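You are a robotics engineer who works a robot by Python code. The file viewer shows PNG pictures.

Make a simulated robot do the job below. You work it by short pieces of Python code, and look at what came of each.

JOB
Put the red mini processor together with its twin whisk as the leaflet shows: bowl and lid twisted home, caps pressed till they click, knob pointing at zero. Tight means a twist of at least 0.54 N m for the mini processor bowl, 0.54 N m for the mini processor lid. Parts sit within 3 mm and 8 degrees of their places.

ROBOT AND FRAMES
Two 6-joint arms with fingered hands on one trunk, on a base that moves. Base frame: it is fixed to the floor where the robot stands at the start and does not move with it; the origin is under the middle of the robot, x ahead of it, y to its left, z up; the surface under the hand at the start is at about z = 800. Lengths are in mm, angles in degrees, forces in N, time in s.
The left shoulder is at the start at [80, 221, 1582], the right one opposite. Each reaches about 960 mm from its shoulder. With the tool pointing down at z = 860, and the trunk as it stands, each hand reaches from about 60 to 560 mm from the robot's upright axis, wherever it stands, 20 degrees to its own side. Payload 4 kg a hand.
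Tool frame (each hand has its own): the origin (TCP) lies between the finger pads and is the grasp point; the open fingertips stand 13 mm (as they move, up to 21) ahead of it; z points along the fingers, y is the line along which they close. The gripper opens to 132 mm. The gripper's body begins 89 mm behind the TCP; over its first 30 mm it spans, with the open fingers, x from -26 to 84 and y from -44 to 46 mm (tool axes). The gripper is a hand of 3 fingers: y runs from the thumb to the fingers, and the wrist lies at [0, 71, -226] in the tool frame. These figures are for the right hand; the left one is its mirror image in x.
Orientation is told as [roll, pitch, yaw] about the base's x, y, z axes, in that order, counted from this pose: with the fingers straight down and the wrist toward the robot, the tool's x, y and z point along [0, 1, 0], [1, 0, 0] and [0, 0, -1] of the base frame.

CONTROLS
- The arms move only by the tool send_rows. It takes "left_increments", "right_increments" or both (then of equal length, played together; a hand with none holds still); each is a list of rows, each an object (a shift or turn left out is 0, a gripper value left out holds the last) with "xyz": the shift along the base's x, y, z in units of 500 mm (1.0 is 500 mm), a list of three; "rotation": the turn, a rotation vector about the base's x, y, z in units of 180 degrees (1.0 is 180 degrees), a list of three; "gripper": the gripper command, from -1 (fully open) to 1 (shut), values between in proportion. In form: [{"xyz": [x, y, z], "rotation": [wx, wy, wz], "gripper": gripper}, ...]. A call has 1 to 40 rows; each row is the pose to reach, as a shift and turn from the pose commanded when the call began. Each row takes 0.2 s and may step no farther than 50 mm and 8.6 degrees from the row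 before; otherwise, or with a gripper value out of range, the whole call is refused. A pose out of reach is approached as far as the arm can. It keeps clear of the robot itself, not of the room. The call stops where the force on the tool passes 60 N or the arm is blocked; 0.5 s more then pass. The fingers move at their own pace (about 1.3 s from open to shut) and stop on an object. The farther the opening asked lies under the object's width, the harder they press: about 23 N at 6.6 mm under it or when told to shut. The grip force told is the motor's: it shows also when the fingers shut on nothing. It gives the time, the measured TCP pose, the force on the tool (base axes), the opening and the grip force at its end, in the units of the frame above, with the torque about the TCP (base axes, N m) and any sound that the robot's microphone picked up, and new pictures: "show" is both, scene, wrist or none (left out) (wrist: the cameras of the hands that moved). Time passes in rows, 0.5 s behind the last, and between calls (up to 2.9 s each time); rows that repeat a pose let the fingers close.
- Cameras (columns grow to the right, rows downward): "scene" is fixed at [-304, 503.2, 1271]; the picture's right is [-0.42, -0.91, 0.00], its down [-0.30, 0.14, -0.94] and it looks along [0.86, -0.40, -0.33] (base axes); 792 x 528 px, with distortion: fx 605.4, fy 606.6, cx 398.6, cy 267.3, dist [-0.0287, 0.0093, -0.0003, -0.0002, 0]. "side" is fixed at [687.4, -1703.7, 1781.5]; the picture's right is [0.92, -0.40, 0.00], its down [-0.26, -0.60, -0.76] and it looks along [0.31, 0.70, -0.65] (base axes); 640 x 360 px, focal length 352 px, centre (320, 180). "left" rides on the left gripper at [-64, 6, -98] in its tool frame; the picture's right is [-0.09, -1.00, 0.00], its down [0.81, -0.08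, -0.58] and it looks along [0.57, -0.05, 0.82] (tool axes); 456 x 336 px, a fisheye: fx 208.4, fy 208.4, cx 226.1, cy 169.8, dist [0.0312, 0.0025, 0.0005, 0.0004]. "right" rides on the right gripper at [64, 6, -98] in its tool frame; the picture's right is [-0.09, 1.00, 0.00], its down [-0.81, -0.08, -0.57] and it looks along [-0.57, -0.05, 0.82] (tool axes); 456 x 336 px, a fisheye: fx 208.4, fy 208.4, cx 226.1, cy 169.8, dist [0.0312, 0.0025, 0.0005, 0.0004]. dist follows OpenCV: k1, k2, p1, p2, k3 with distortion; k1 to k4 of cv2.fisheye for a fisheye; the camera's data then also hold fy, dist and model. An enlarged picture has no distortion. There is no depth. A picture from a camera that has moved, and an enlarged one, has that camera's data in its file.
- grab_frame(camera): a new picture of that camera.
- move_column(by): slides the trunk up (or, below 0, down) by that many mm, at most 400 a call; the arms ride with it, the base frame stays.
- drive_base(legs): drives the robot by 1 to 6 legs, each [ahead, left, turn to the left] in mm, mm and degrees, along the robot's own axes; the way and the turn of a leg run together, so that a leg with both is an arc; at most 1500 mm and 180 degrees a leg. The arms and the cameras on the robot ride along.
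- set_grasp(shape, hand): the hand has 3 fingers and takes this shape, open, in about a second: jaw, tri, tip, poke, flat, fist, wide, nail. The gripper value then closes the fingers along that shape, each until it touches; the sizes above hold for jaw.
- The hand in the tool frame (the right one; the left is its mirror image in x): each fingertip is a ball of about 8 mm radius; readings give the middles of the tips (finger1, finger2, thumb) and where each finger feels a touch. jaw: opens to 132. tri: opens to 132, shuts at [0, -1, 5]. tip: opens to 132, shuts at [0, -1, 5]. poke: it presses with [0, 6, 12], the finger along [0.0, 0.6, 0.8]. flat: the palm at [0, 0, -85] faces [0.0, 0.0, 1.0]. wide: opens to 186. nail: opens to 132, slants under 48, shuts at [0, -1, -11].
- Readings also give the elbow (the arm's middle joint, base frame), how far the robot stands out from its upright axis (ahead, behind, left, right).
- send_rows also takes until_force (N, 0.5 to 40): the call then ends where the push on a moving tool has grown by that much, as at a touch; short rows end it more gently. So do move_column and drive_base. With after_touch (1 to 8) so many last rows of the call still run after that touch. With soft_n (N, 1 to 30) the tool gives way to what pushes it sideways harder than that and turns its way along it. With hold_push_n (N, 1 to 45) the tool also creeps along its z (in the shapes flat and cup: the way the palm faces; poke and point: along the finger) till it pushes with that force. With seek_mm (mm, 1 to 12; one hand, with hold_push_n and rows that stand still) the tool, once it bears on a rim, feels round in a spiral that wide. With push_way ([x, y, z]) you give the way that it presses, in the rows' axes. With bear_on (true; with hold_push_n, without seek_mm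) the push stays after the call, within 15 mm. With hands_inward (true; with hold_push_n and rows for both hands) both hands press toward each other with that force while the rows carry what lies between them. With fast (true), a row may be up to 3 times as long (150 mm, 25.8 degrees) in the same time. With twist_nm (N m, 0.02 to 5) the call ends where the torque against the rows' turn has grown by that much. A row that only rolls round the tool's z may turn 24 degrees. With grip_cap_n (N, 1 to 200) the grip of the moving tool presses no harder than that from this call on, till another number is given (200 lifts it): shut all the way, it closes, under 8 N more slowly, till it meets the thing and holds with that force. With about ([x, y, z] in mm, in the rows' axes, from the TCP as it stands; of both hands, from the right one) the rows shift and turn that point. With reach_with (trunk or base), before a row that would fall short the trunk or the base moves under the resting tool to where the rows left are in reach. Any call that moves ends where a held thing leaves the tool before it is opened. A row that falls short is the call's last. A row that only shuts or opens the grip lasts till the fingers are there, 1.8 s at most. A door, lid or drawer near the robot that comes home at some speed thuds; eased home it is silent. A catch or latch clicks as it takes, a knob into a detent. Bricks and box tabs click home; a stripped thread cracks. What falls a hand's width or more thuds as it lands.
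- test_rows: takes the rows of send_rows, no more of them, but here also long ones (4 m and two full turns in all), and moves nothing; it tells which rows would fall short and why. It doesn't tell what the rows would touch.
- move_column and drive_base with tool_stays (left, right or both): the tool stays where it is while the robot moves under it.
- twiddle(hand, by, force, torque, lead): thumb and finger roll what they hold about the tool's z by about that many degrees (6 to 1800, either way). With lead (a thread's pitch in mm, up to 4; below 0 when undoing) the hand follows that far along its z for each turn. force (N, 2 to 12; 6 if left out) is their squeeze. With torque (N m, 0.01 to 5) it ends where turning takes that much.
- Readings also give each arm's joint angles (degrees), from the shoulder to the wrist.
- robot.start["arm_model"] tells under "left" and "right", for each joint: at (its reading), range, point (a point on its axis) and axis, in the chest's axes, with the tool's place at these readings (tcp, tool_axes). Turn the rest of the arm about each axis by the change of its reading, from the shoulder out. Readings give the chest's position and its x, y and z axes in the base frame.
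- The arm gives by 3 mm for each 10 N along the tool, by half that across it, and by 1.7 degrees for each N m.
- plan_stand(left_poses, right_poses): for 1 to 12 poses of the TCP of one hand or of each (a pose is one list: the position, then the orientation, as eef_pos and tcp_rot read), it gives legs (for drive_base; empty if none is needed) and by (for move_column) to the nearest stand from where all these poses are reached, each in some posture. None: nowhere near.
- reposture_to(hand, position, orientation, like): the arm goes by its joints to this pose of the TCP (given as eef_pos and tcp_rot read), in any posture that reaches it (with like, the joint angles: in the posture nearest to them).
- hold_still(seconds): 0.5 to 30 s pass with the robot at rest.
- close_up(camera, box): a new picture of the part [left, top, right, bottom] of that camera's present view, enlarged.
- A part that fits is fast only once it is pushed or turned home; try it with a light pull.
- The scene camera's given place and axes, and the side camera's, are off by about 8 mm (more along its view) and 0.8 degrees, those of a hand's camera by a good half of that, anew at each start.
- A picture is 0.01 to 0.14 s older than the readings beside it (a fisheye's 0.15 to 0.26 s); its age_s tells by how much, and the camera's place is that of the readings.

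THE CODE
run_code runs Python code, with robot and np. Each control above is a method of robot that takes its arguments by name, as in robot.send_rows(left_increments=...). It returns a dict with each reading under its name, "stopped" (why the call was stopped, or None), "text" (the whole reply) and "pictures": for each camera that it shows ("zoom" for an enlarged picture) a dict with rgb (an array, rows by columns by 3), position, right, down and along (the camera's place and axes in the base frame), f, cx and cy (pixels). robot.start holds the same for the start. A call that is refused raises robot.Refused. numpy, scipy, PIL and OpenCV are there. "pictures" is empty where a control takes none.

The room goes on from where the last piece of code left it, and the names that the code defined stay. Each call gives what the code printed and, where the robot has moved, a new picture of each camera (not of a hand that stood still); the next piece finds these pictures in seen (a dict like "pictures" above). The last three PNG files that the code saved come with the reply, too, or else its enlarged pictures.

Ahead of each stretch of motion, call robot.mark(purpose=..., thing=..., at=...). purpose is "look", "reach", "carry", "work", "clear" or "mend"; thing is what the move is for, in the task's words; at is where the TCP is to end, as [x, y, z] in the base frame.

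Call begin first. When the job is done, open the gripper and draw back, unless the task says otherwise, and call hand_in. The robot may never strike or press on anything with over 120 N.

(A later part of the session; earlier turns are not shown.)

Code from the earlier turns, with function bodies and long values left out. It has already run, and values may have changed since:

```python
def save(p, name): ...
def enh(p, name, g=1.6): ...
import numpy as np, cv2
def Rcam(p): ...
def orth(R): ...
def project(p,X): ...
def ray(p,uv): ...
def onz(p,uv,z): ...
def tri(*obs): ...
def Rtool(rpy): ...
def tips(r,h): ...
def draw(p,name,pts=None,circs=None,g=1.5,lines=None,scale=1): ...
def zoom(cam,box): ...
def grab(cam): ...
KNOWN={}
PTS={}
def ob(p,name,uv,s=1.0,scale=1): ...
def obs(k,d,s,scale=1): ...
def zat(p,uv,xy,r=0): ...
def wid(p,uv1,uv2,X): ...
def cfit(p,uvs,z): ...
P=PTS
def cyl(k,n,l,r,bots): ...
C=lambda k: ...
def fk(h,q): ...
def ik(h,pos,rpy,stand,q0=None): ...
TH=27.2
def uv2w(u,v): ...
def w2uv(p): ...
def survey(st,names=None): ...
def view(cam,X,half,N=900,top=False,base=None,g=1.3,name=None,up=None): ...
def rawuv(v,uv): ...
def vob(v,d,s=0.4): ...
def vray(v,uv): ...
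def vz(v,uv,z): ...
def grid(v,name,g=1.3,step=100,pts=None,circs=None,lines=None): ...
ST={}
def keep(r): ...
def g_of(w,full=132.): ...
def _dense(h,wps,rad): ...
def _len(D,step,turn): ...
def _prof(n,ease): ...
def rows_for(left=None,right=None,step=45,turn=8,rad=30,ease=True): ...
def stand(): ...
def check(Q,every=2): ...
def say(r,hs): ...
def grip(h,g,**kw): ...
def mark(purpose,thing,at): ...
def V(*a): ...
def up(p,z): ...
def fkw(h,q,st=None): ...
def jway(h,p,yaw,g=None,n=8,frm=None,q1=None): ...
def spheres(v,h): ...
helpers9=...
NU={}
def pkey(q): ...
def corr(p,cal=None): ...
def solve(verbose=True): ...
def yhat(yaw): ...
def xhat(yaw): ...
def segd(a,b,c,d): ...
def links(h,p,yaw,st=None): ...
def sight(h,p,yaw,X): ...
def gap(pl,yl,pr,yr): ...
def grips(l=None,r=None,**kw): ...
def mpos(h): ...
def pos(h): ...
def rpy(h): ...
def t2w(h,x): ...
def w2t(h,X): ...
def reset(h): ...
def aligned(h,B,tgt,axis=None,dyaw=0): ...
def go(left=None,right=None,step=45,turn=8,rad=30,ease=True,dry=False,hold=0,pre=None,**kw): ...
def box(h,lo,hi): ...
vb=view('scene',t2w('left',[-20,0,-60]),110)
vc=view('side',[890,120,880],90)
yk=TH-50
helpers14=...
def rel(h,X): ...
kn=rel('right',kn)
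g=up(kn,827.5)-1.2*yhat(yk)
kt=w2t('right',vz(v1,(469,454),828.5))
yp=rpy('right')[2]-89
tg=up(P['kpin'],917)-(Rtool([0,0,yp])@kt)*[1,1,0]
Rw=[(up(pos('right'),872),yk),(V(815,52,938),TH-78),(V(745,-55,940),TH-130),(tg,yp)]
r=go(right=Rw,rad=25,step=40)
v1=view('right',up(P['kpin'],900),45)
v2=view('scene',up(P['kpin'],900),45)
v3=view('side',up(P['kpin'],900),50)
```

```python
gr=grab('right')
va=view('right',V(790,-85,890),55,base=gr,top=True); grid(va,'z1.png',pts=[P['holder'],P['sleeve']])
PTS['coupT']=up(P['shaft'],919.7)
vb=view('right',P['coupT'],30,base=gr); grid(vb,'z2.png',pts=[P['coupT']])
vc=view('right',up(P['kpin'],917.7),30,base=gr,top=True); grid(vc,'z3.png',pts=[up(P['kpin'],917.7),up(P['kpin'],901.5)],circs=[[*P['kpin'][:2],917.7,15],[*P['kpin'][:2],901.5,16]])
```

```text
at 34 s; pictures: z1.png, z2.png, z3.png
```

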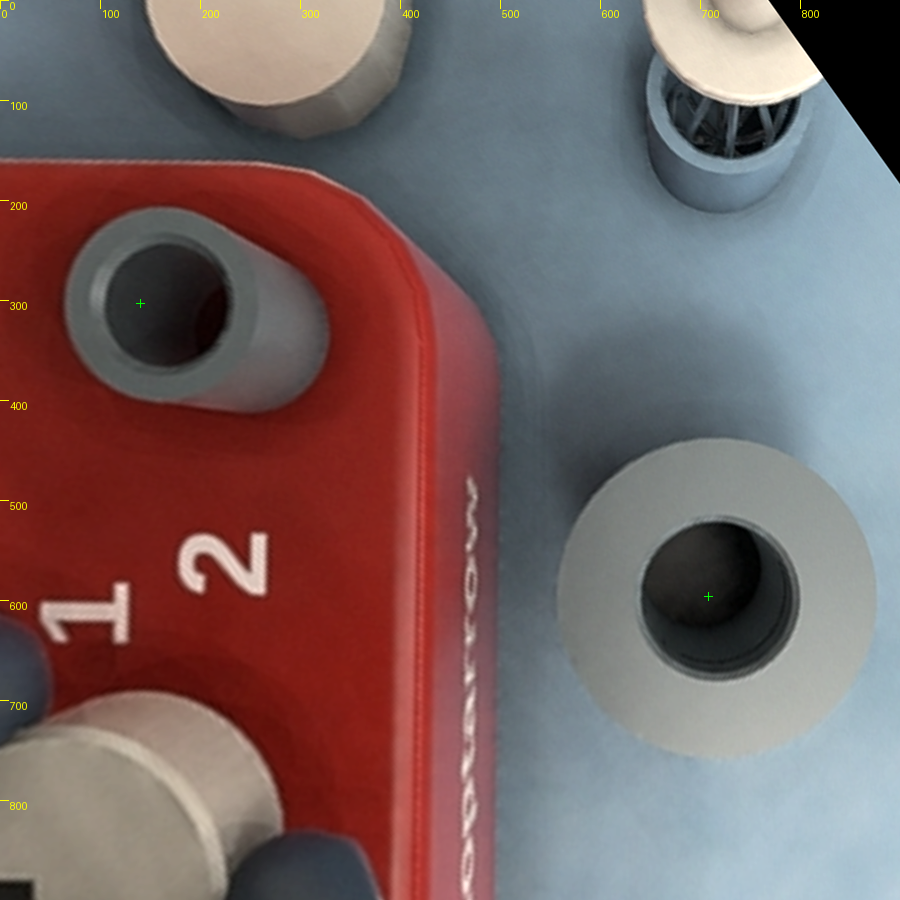

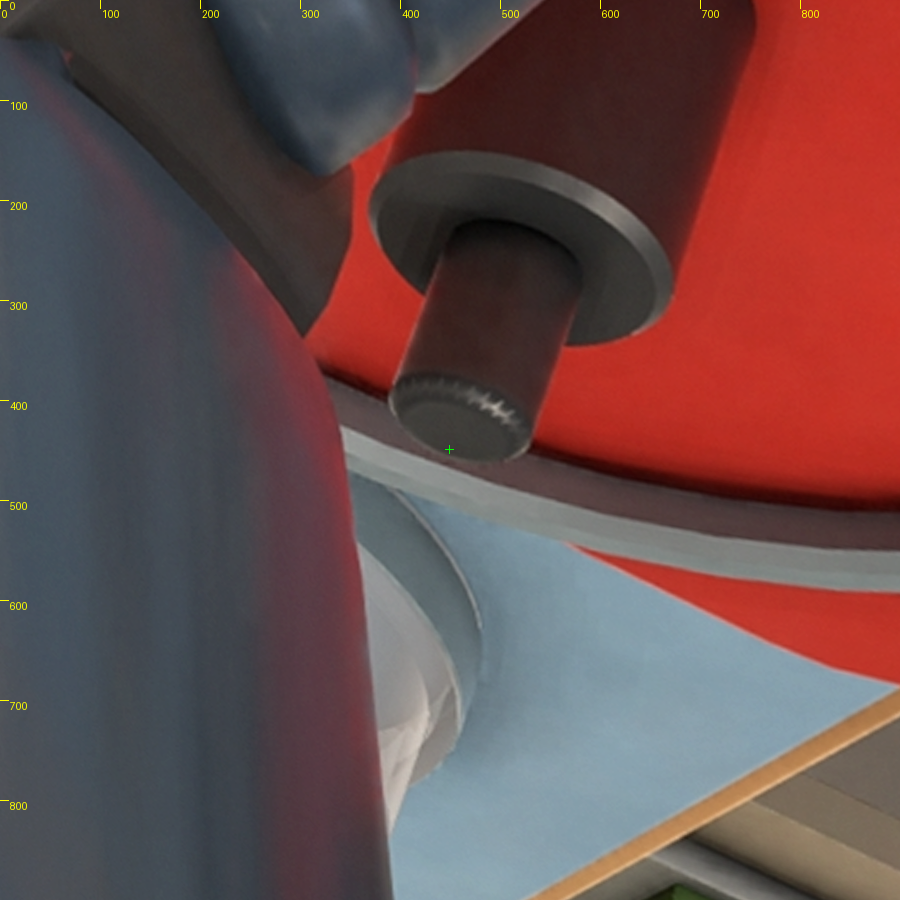

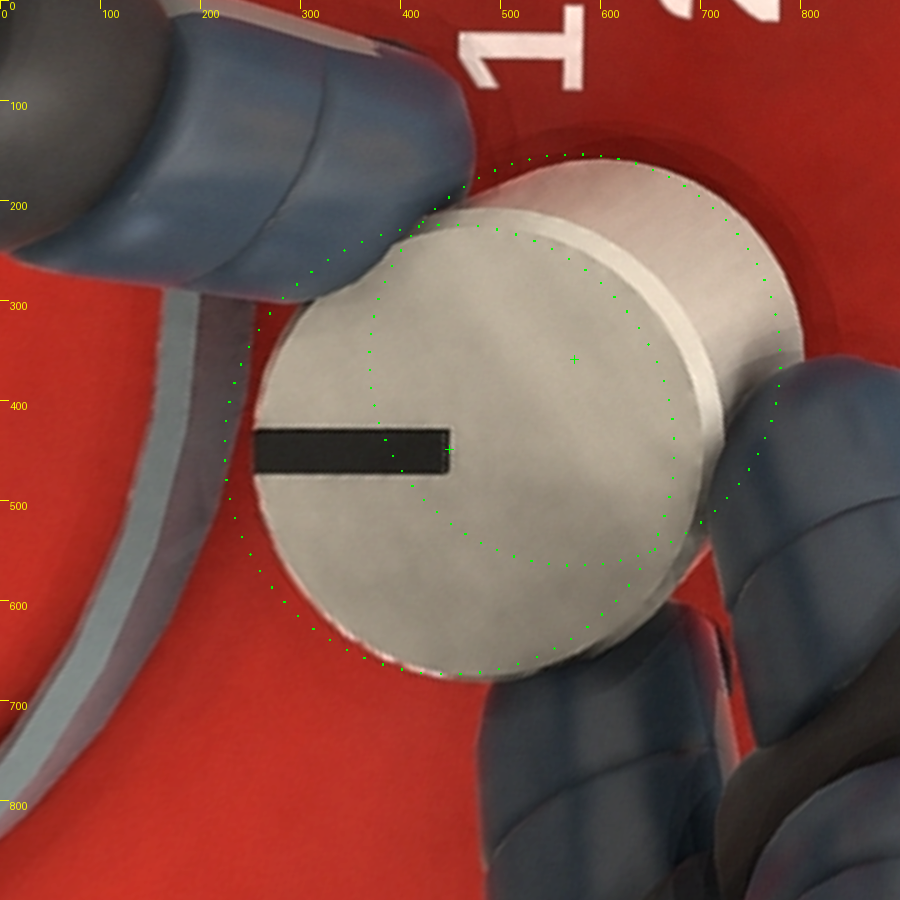

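```python
exec(helpers9.replace('NU={}\n','').replace("TOOLPT={}","pass").replace('x[nn:]/0.6','x[nn:]/0.9'))
vob(va,dict(holder=(161,304),sleeve=(718,597)),0.25); vob(vb,dict(coupT=(461,423)),0.25); KNOWN['coupT']=(up(P['shaft'],919.7),[.4,.4,.7])
vob(v3,dict(kpin=(446,524),bpin=(33,633)),0.5)
solve(['kpin','holder','sleeve','coupT'])
Kt=vz(vc,(478,451),917.7+NU[pkey(vc['raw'])][2]); Kb=vz(vc,(599,364),901.5+NU[pkey(vc['raw'])][2]); print(NU[pkey(vc['raw'])],Kt,Kb,P['kpin'])
d=(P['kpin']-Kb)*[1,1,0]; print(d)
```

```text
scene [-1.03, -3.14, -4.34, 0.47, -0.36, 0.81] sd [2.48, 1.99, 1.92, 0.1, 0.12, 0.12]
side [-0.95, 5.58, 1.16, -0.08, 0.28, -0.24] sd [3.5, 3.79, 5.56, 0.14, 0.12, 0.13]
left [2.85, -1.2, 1.8, 0.06, 0.03, -0.28] sd [0.69, 0.59, 0.8, 0.2, 0.22, 0.16]
right [0.34, -3.89, -1.8, 0.21, -0.14, -0.37] sd [0.45, 0.43, 0.63, 0.11, 0.11, 0.1]
pose noise [[-0.3, 0.2, -0.6], [-0.4, -0.7, 0.0], [1.7, 0.2, 0.3], [-0.1, -0.5, 0.1], [-0.7, 1.1, 0.8], [-0.1, 0.2, 0.3]]
coupT [686.6  26.  919.3] sd [0.4 0.4 0.6] [('ri', 0.1)]
holder [790.3 -51.5 905.7] sd [0.5 0.5 0.6] [('si', 0.8), ('sc', 0.4), ('ri', 0.4), ('ri', 0.3), ('ri', 0.1), ('ri', 0.1), ('ri', 0.1), ('ri', 0.1)]
kpin [736.6 -74.3 890.2] sd [0.5 0.5 0.6] [('si', 0.9), ('sc', 0.3), ('ri', 0.3), ('ri', 0.2), ('ri', 0.1), ('ri', 0.1), ('si', 0.4)]
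sleeve [ 785.9 -124.8  862.3] sd [0.5 0.6 0.7] [('ri', 0.4), ('si', 1.5), ('ri', 0.3), ('ri', 0.2), ('ri', 0.1)]
[-0.7  1.1  0.8] [736.5 -74.7 918.5] [736.4 -74.8 902.3] [736.6 -74.3 890.2]
[ 0.2  0.5 -0. ]
at 34 s; pictures: none, as the robot has not moved
```

```python
p0=pos('right')+d
mark('carry','knob',p0-[0,0,20])
r=go(right=[(p0-[0,0,8],rpy('right')[2]),(p0-[0,0,25],None)],step=4,rad=2,ease=False,until_force=14)
v3=view('side',up(P['kpin'],895),50); grid(v3,'z3.png',pts=[P['kpin']])
vc=view('right',up(P['kpin'],898.5),35,top=True); grid(vc,'z2.png',circs=[[*P['kpin'][:2],898.5,15],[*P['kpin'][:2],882,16]])
```

```text
(right est [739.1 -74.2 892.1] meas-plan [0.3 0.1 4.5] [0.3 0.3 0.1] )
right t 35.8 pos [739.4, -74.1, 896.6] rot [0.3, 0.3, -111.9] F [1.2, 0.2, 8.5] T [0.05, -0.03, -0.03] w 26.8 grip 11.8 tips [[12.0, 18.0, 3.9], [-11.8, 19.8, 5.3], [0.6, -21.3, 3.0]] chest z 1443.3
  > left_touch: [[-7.7, 7.8, 5.3], [7.0, 10.4, 3.7], [0.7, -9.0, 3.3]]
  > right_touch: [[8.2, 12.9, 4.5], [-8.8, 15.5, 3.1], [-1.4, -15.3, 4.6]]
  > right joints allow a turn about the tool's z of: [30.0, -60.0]
  > heard: snap
at 36 s; pictures: scene, right, side, z3.png, z2.png
```

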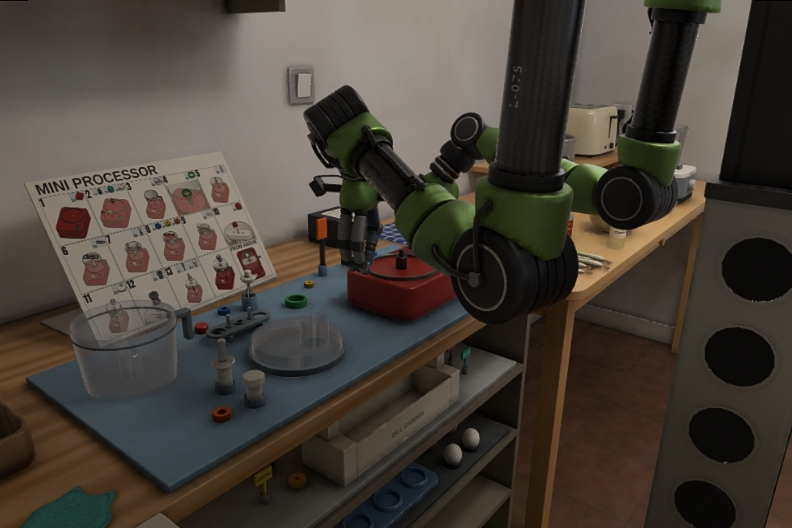

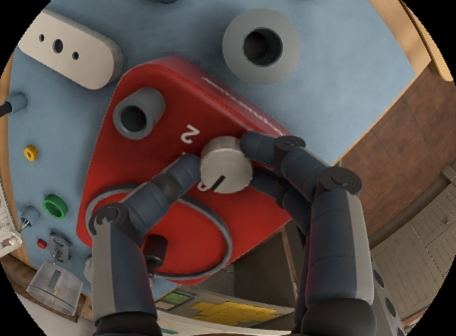

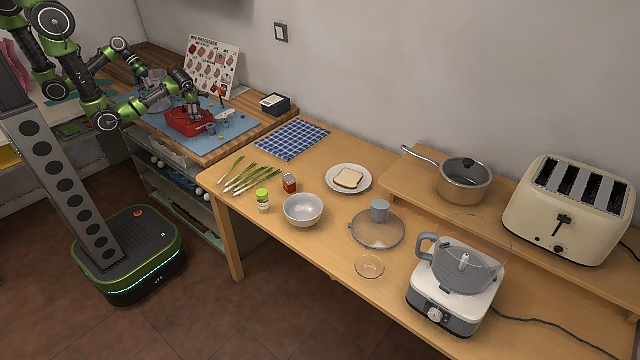

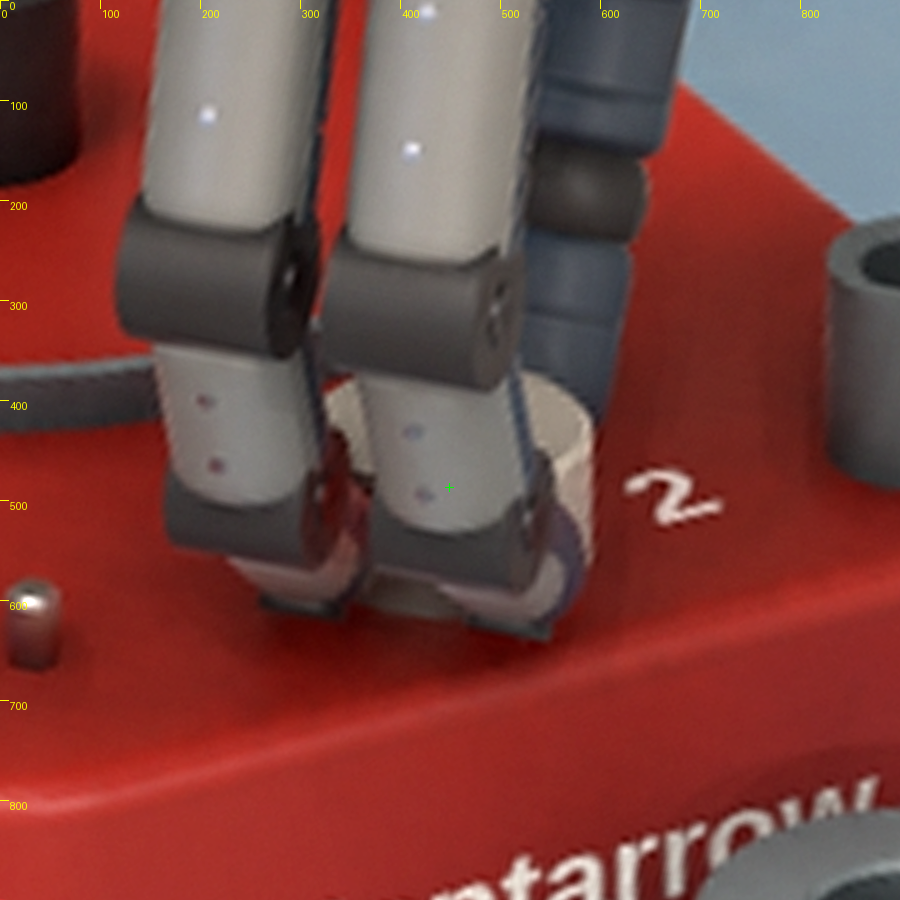

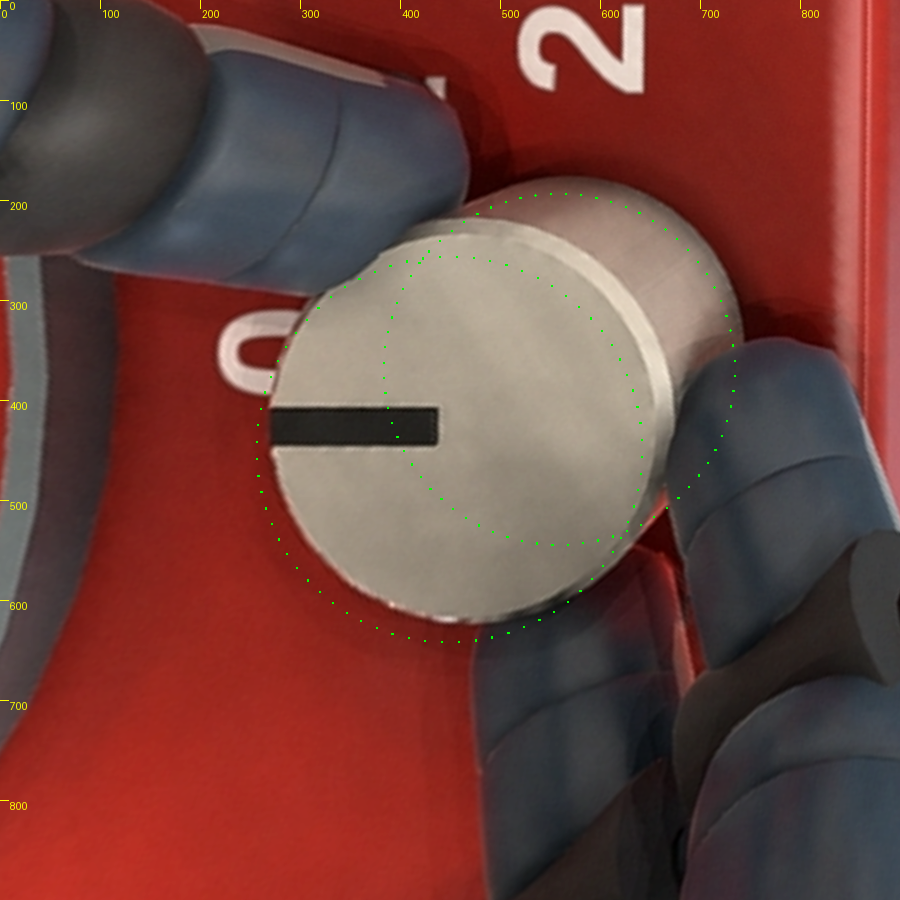

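```python
v2=view('left',t2w('left',[0,0,0]),30,top=True); grid(v2,'z1.png',pts=[t2w('left',[0,0,0])])
yb=TH+92
Rwait=V(845,-215,965)
print(gap(up(P['bpin'],900),yb,Rwait,TH-115), gap([687,26,960],TH+45,Rwait,TH-115),sight('left',up(P['bpin'],910),yb,P['bpin']))
Rw=[(up(pos('right'),950),None),(Rwait,TH-115)]
tg=up(P['bpin'],913)-1.0*yhat(yb)
Lw=[(V(670,-65,955),yb+2),(tg,yb)]
rows,Q=rows_for(Lw,Rw)
print([gap(a[:3],a[5],b[:3],b[5]) for a,b in zip(Q['left'],Q['right'])])
go(Lw,Rw,pre={'right':(g_of(46),4)},dry=True)
```

```text
104 192 ([33, 38, 126, 66, -11], 0.0, 36)
[197, 156, 138, 127, 116, 105, 98, 100, 100]
left rows 9 joint margins [23, 28, 32, 32, 35, 35] end q [-47.  23.   0.  78.  27. -70. 137.]
right rows 9 joint margins [34, 24, 16, 8, 5, 5] end q [  31.   18.    0.   94.   43. -110.  100.]
every row is in reach
left
at 36 s; pictures: scene, side, z1.png
```

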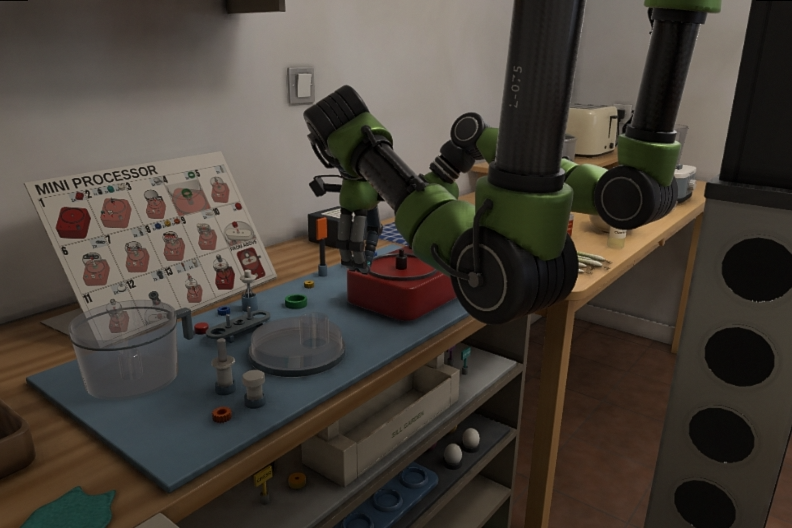

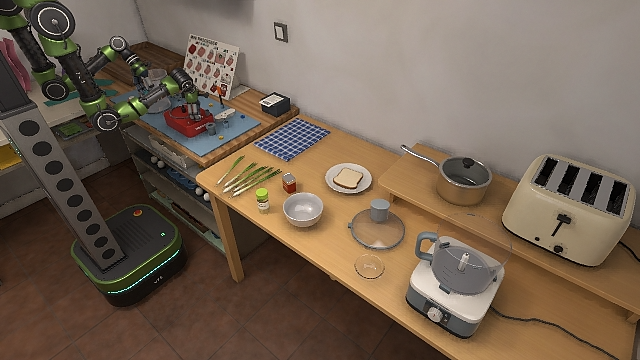

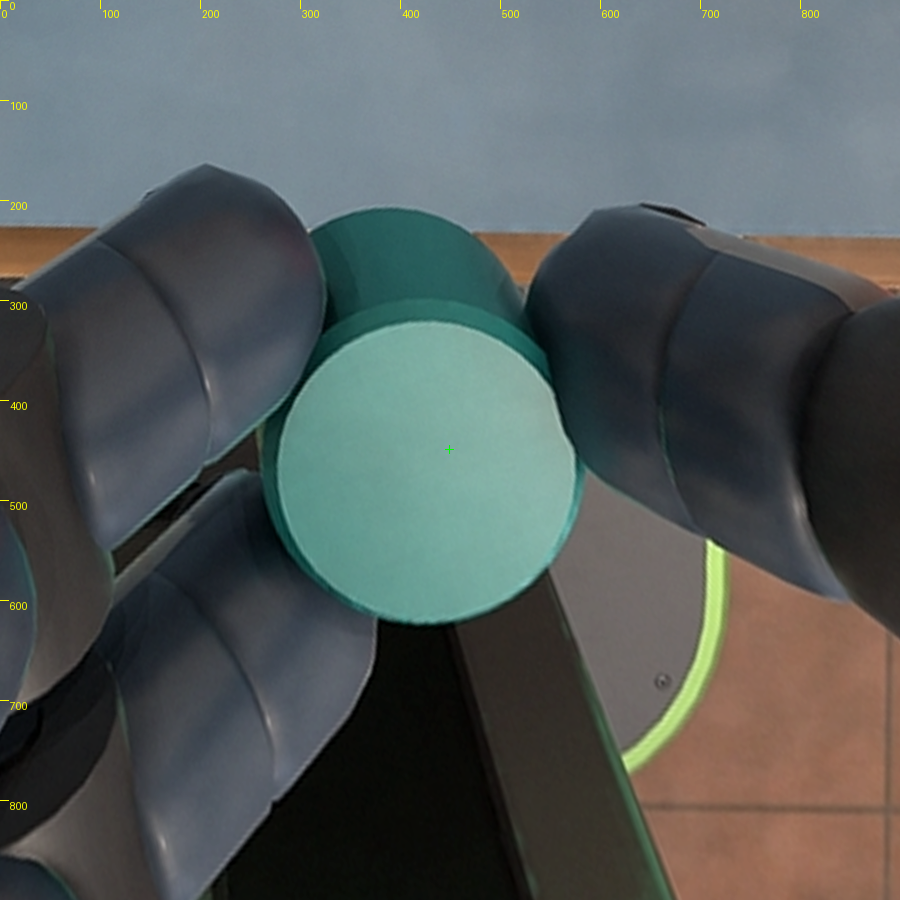

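```python
tt=w2t('left',vz(v2,(428,472),t2w('left',[0,0,0])[2])); print(tt)
tg=up(P['bpin'],913)-(Rtool([0,0,yb])@tt)*[1,1,0]
Rwait=V(865,-195,955)
Rw=[(up(pos('right'),950),None),(Rwait,TH-120)]
Lw=[(V(670,-65,955),yb+2),(tg,yb)]
mark('carry','button',tg)
r=go(Lw,Rw,pre={'right':(g_of(46),4)},step=40)
v1=view('left',up(P['bpin'],900),45); grid(v1,'z1.png',pts=[P['bpin']])
v2=view('scene',up(P['bpin'],900),40); grid(v2,'z2.png',pts=[P['bpin']],g=1.8)
v3=view('side',up(P['bpin'],900),50); grid(v3,'z3.png',pts=[P['bpin']])
```

```text
[ 1.1  1.8 -0. ]
  (left est [691.7 -98.8 912.9] meas-plan [-1.1 -0.3 -0.3] [-0.1  0.3  0.3] )
  (right est [ 865.4 -195.   954.9] meas-plan [ 1.2  0.1 -0.3] [ 0.2 -0.1  0. ] )
left t 39.6 pos [691.0, -99.0, 912.7] rot [-0.1, 0.3, 119.5] F [-0.1, 1.2, 0.3] T [0.03, -0.01, 0.04] w 15.9 grip 5.6 tips [[-11.7, 12.8, 5.1], [11.8, 14.3, 4.7], [0.1, -15.5, 3.3]] chest z 1443.4
right t 39.6 pos [866.2, -194.9, 954.7] rot [0.2, -0.1, -92.8] F [0.5, 0.3, -0.2] T [0.03, -0.01, 0.02] w 45.6 grip 0.1 tips [[11.9, 30.9, 4.6], [-12.4, 31.0, 4.6], [-0.1, -31.8, 4.4]] chest z 1443.4
  > left_touch: [[-7.7, 8.0, 5.6], [7.1, 11.6, 3.9], [0.1, -9.3, 3.1]]
  > left joints allow a turn about the tool's z of: [100.0, -30.0]
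  > right joints allow a turn about the tool's z of: [70.0, -20.0]
at 40 s; pictures: scene, right, left, side, z1.png, z2.png, z3.png
```

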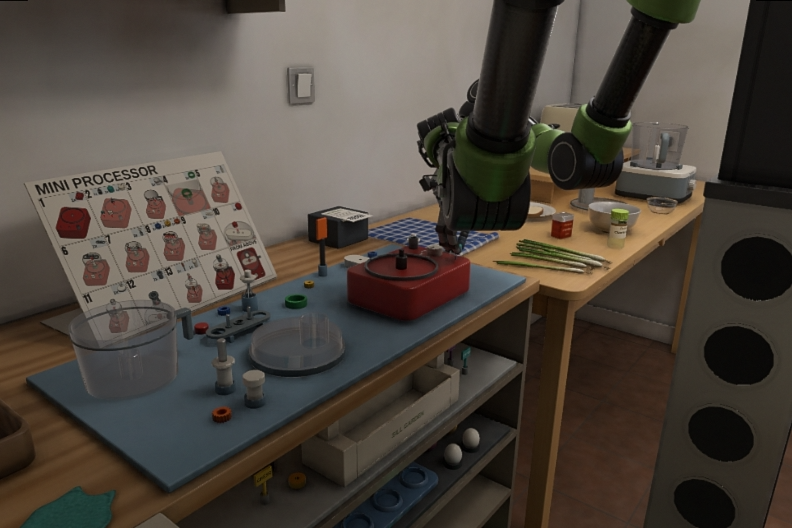

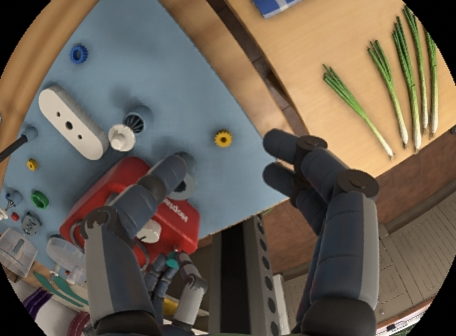

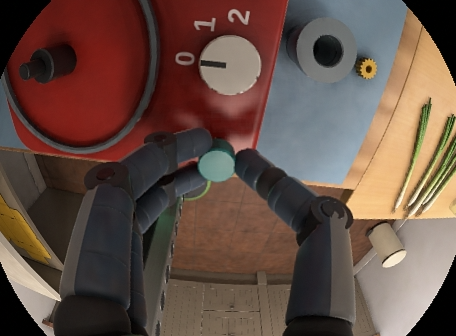

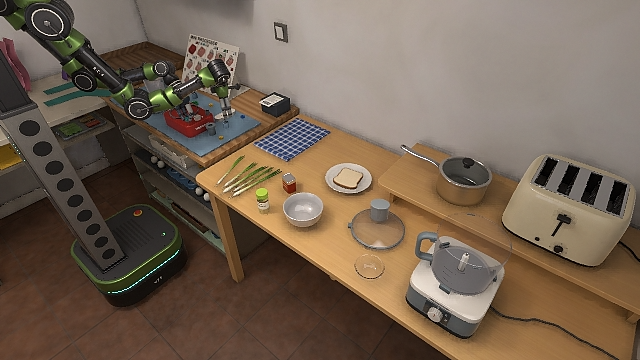

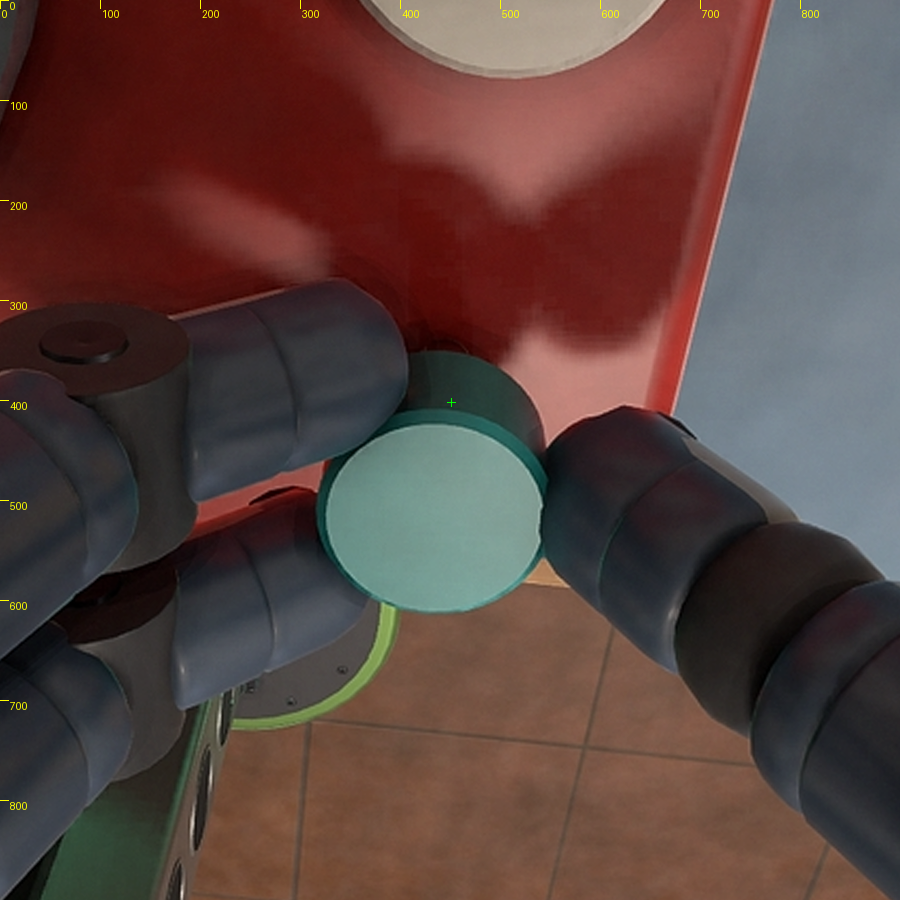

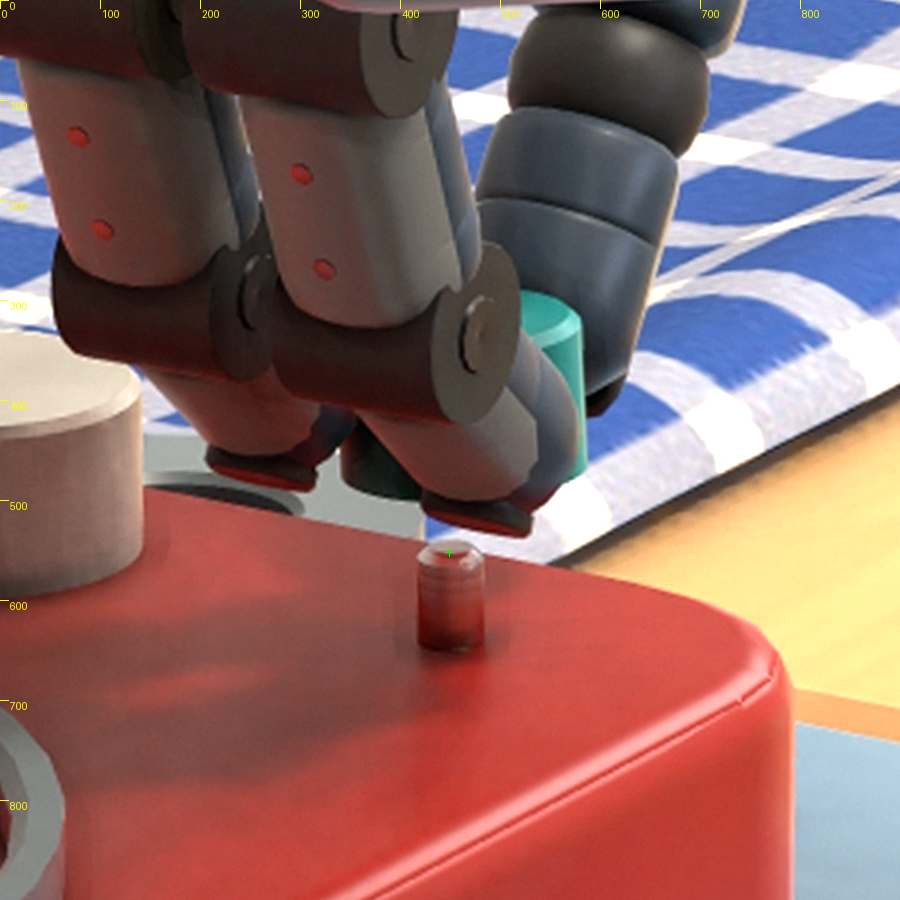

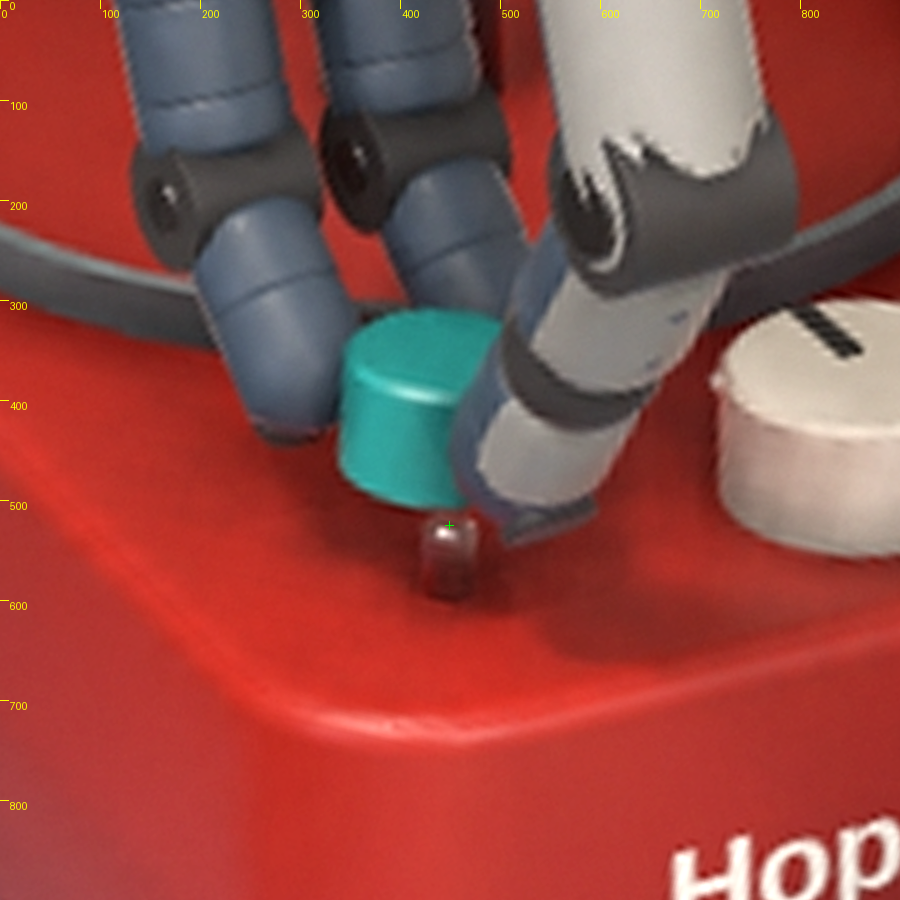

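```python
helpers15=r'''
def offset(items):
    """items: (view, uv of the held part's axis, uv of the target's axis, sigma); gives the xy shift that brings the part over the target, using only sideways offsets"""
    A=[];b=[]
    for v,a,t,s,X in items:
        o=v['position']; da=ray(v,a)[0]; dt=ray(v,t)[0]
        n=V(-dt[1],dt[0]); n/=np.linalg.norm(n); D=np.hypot(*(np.array(X)-o)[:2])
        A.append(n/s); b.append(-(da[:2]/np.hypot(*da[:2])@n)*D/s)
    A=np.array(A); b=np.array(b); d=np.linalg.lstsq(A,b,rcond=None)[0]
    print('shift',d,'residuals',(A@d-b)*[i[3] for i in items]); return V(d[0],d[1],0)
'''
open('helpers.py','a').write(helpers15); exec(helpers15)
X=P['bpin']
d=offset([(v1,(437,440),(450,368),0.5,X),(v2,(463.5,462),(451,553),0.2,X),(v3,(438,455),(449,525),0.4,X)])
print('bottom z',zat(v2['raw'],rawuv(v2,(463.5,462))[0],X))
p0=pos('left')+d
mark('carry','button',p0-[0,0,17])
r=go(left=[(p0-[0,0,5],None),(p0-[0,0,22],None)],step=3.5,rad=2,ease=False,until_force=14)
v2=view('scene',up(P['bpin'],895),40); grid(v2,'z2.png',pts=[P['bpin']],g=1.8)
v3=view('side',up(P['bpin'],895),50); grid(v3,'z3.png',pts=[P['bpin']])
```

```text
shift [1.5 0.3] residuals [-0.5 -0.1 -0.3]
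bottom z 898.8
  (left est [693.2 -98.5 890.9] meas-plan [-0.   0.5  4.6] [-0.2  0.3  0.2] )
left t 41.4 pos [693.2, -98.0, 895.5] rot [-0.2, 0.4, 119.5] F [-4.0, -0.5, 9.0] T [0.03, 0.09, 0.0] w 16.3 grip 5.7 tips [[-11.7, 12.8, 5.1], [11.9, 15.7, 5.5], [-0.1, -15.1, 2.6]] chest z 1443.3
  > left_touch: [[-8.9, 9.8, 8.0], [10.2, 13.4, 7.5], [0.5, -9.1, 5.0]]
  > left joints allow a turn about the tool's z of: [120.0, -30.0]
at 41 s; pictures: scene, left, side, z2.png, z3.png
```

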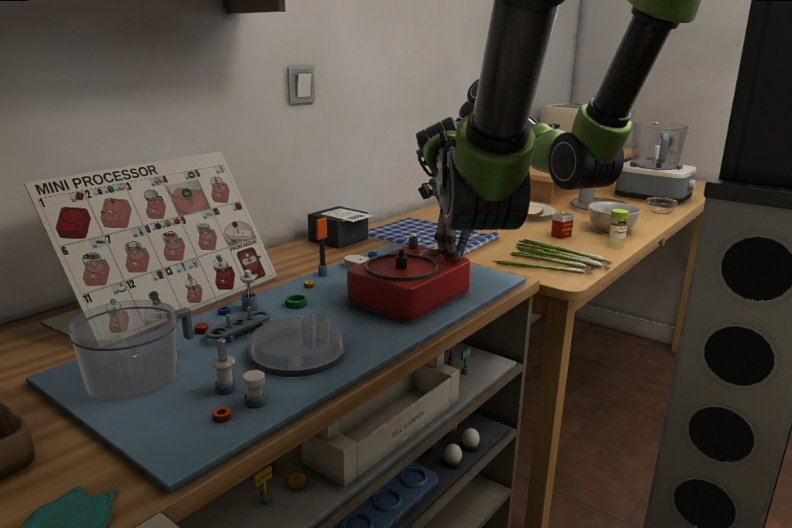

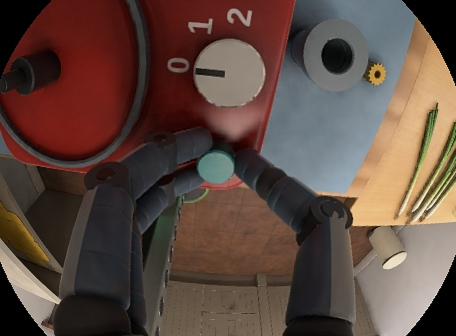

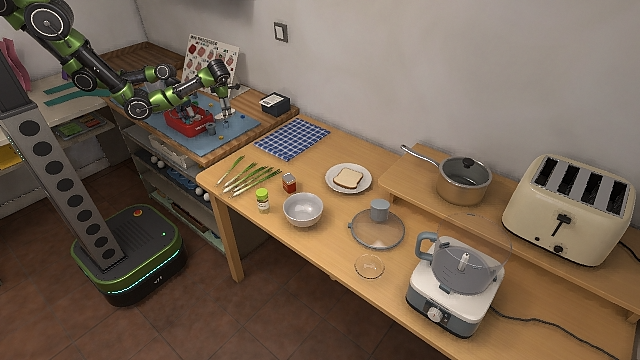

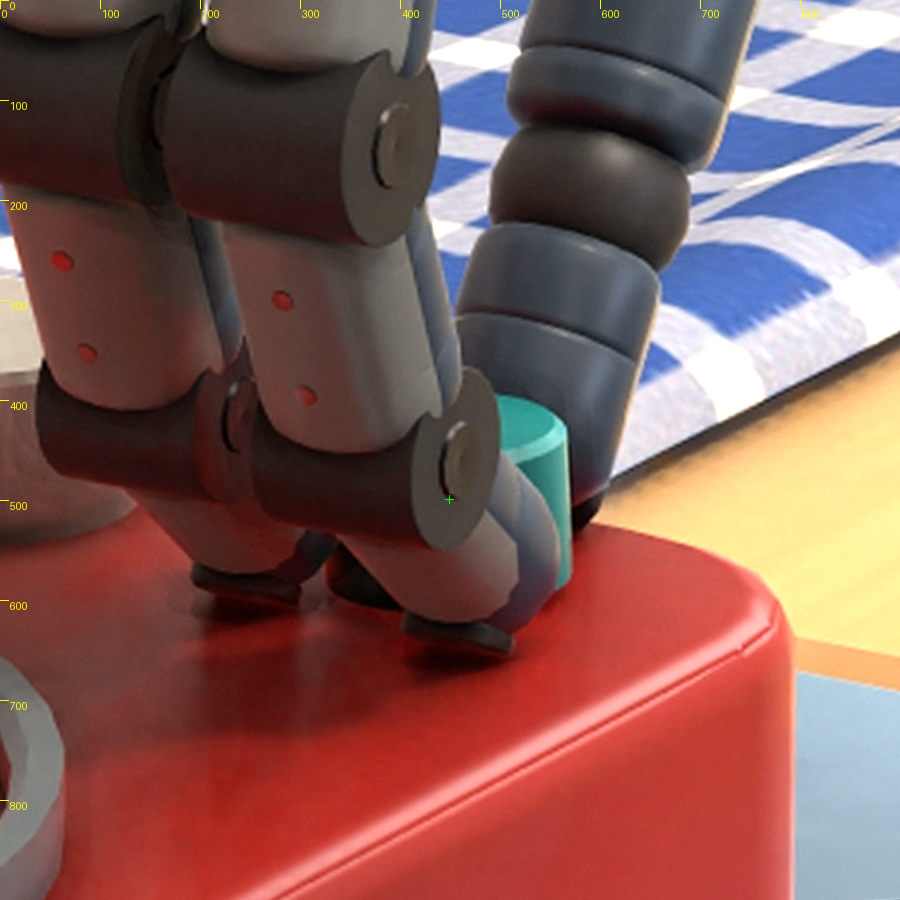

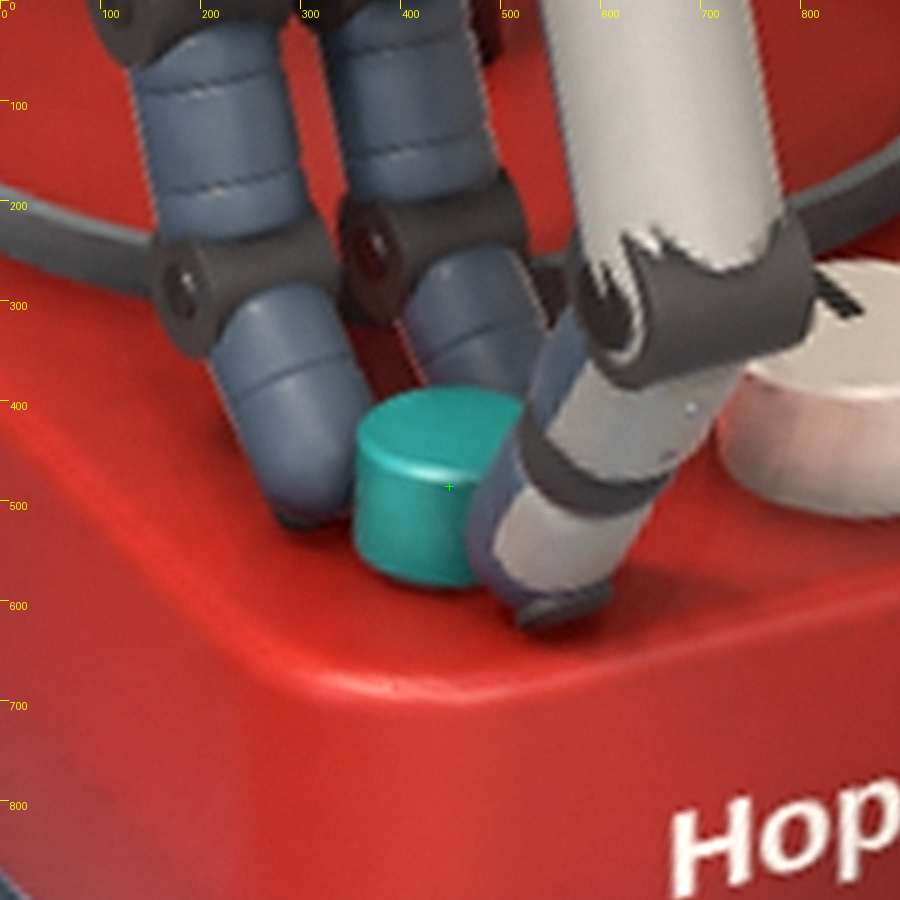

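```python
print('bottom z',zat(v2['raw'],rawuv(v2,(450,570))[0],X))
b=up(P['bpin'],0)+10*yhat(yb)
mark('work','button',up(b,909))
p0=pos('left')
r=go(left=[(up(p0,917),None,g_of(26)),(up(b,917),None,g_of(1))],pre={'left':(g_of(28),4)},step=15,rad=3,hold=2,grip_cap_n=200)
r=go(left=[(up(b,902),None)],step=3,ease=False,until_force=16)
v2=view('scene',up(P['bpin'],895),40); grid(v2,'z2.png',pts=[P['bpin']],g=1.8)
v3=view('side',up(P['bpin'],895),50); grid(v3,'z3.png',pts=[P['bpin']])
```

```text
bottom z 883.7
  (left est [685.5 -88.5 917.5] meas-plan [0.3 1.1 1.4] [-0.1  0.2  0.2] )
left t 43.1 pos [685.7, -87.8, 918.4] rot [-0.1, 0.3, 119.5] F [-0.2, -0.3, -1.0] T [-0.02, -0.02, 0.0] w 15.3 grip 23.4 tips [[-12.2, 11.7, 4.8], [11.9, 15.7, 5.5], [-0.8, -12.6, 2.4]] chest z 1442.8
  > left_mean force: [-0.12, 0.15, -0.12]
  > left_touch: [[-6.9, 9.9, 3.1], [7.7, 11.9, 4.1], [0.0, -7.5, 1.3]]
  > right_mean force: [0.06, 0.04, -0.3]
  > left joints allow a turn about the tool's z of: [80.0, -30.0]
  (left est [686.  -89.2 901.6] meas-plan [ 1.6 -0.8 -1.1] [-0.   0.1  0.1] )
left t 44.8 pos [687.0, -89.7, 900.9] rot [-0.1, 0.3, 119.5] F [-0.6, -0.2, -0.2] T [0.04, 0.03, 0.01] w 15.2 grip 23.0 tips [[-12.2, 10.6, 3.9], [11.9, 15.7, 5.5], [-0.8, -12.6, 2.4]] chest z 1442.8
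  > left_touch: [[-7.0, 10.4, 3.2], [8.0, 12.4, 3.8], [0.3, -7.5, 2.6]]
  > left joints allow a turn about the tool's z of: [90.0, -30.0]
at 45 s; pictures: scene, left, side, z2.png, z3.png
```

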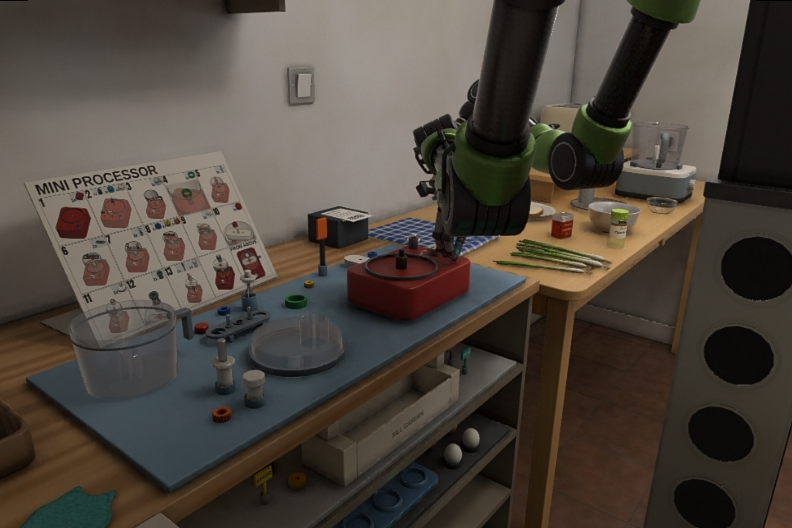

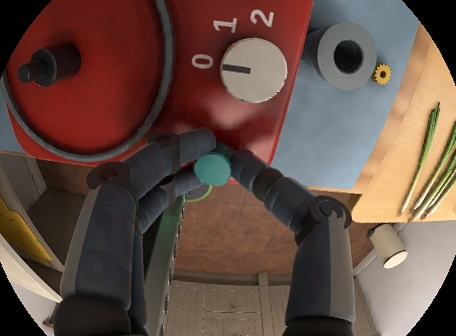

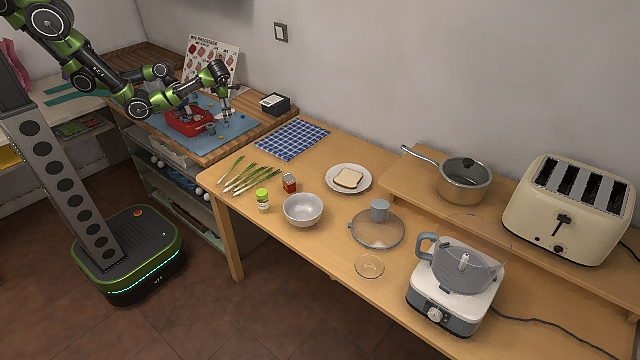

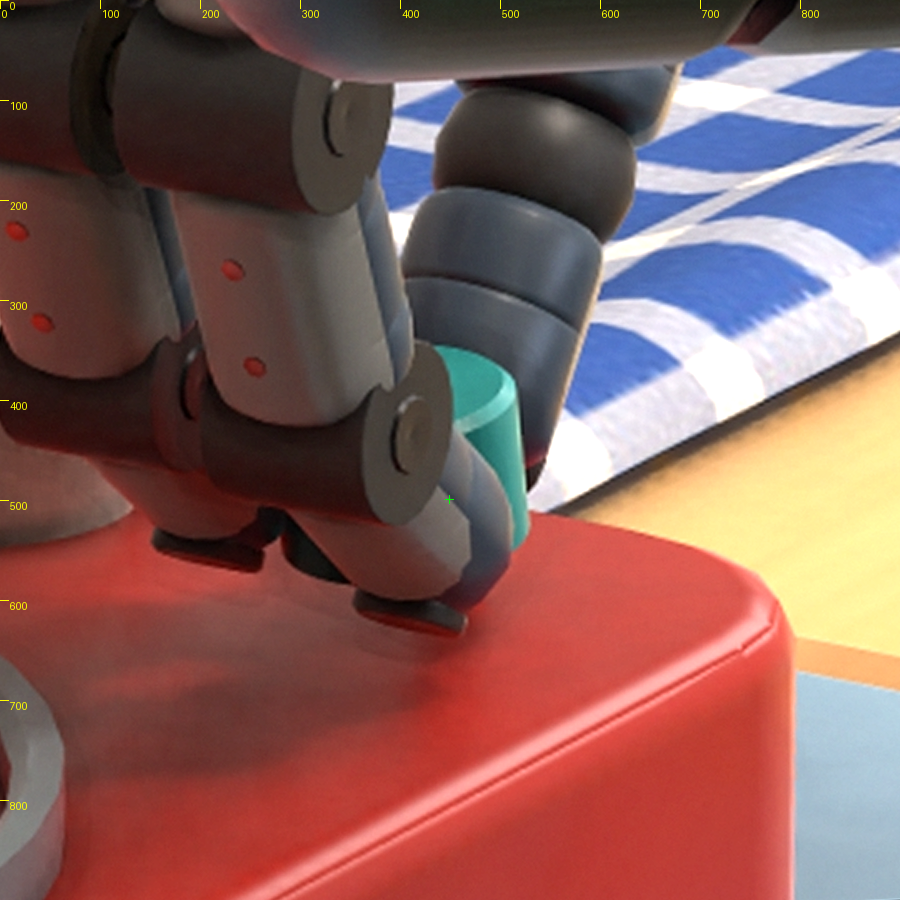

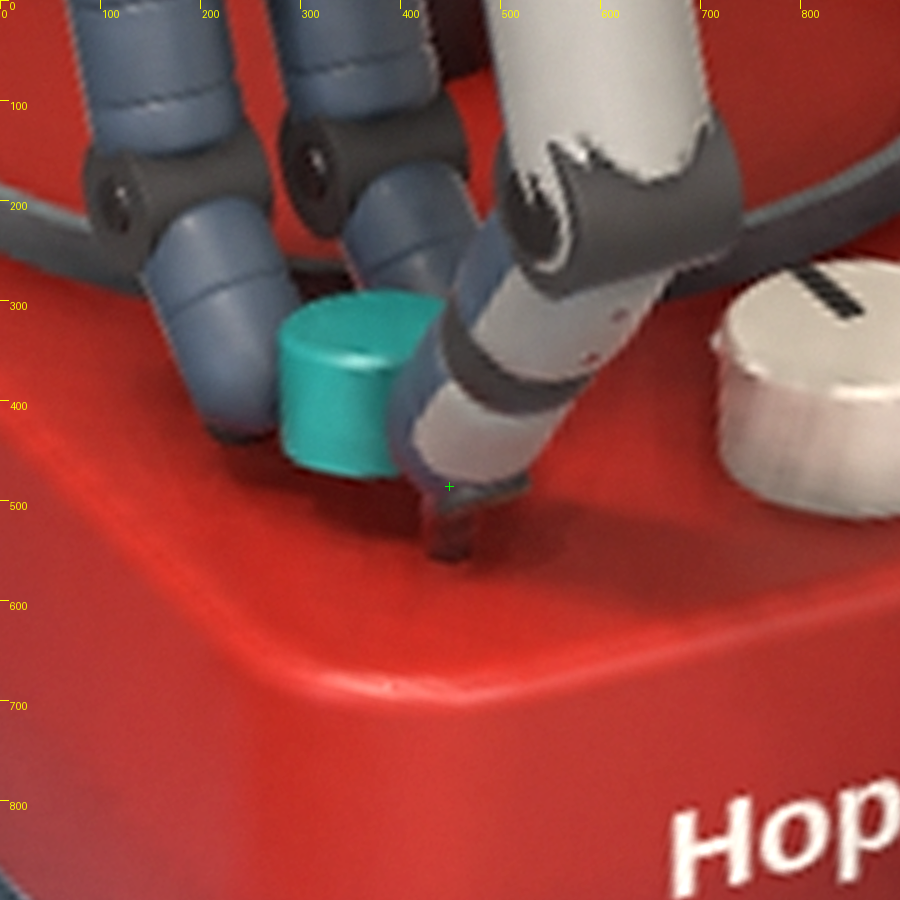

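```python
v1=view('left',t2w('left',[0,1,5]),35); grid(v1,'z1.png',pts=[P['bpin']],g=1.6)
```

```text
at 45 s; pictures: z1.png
```

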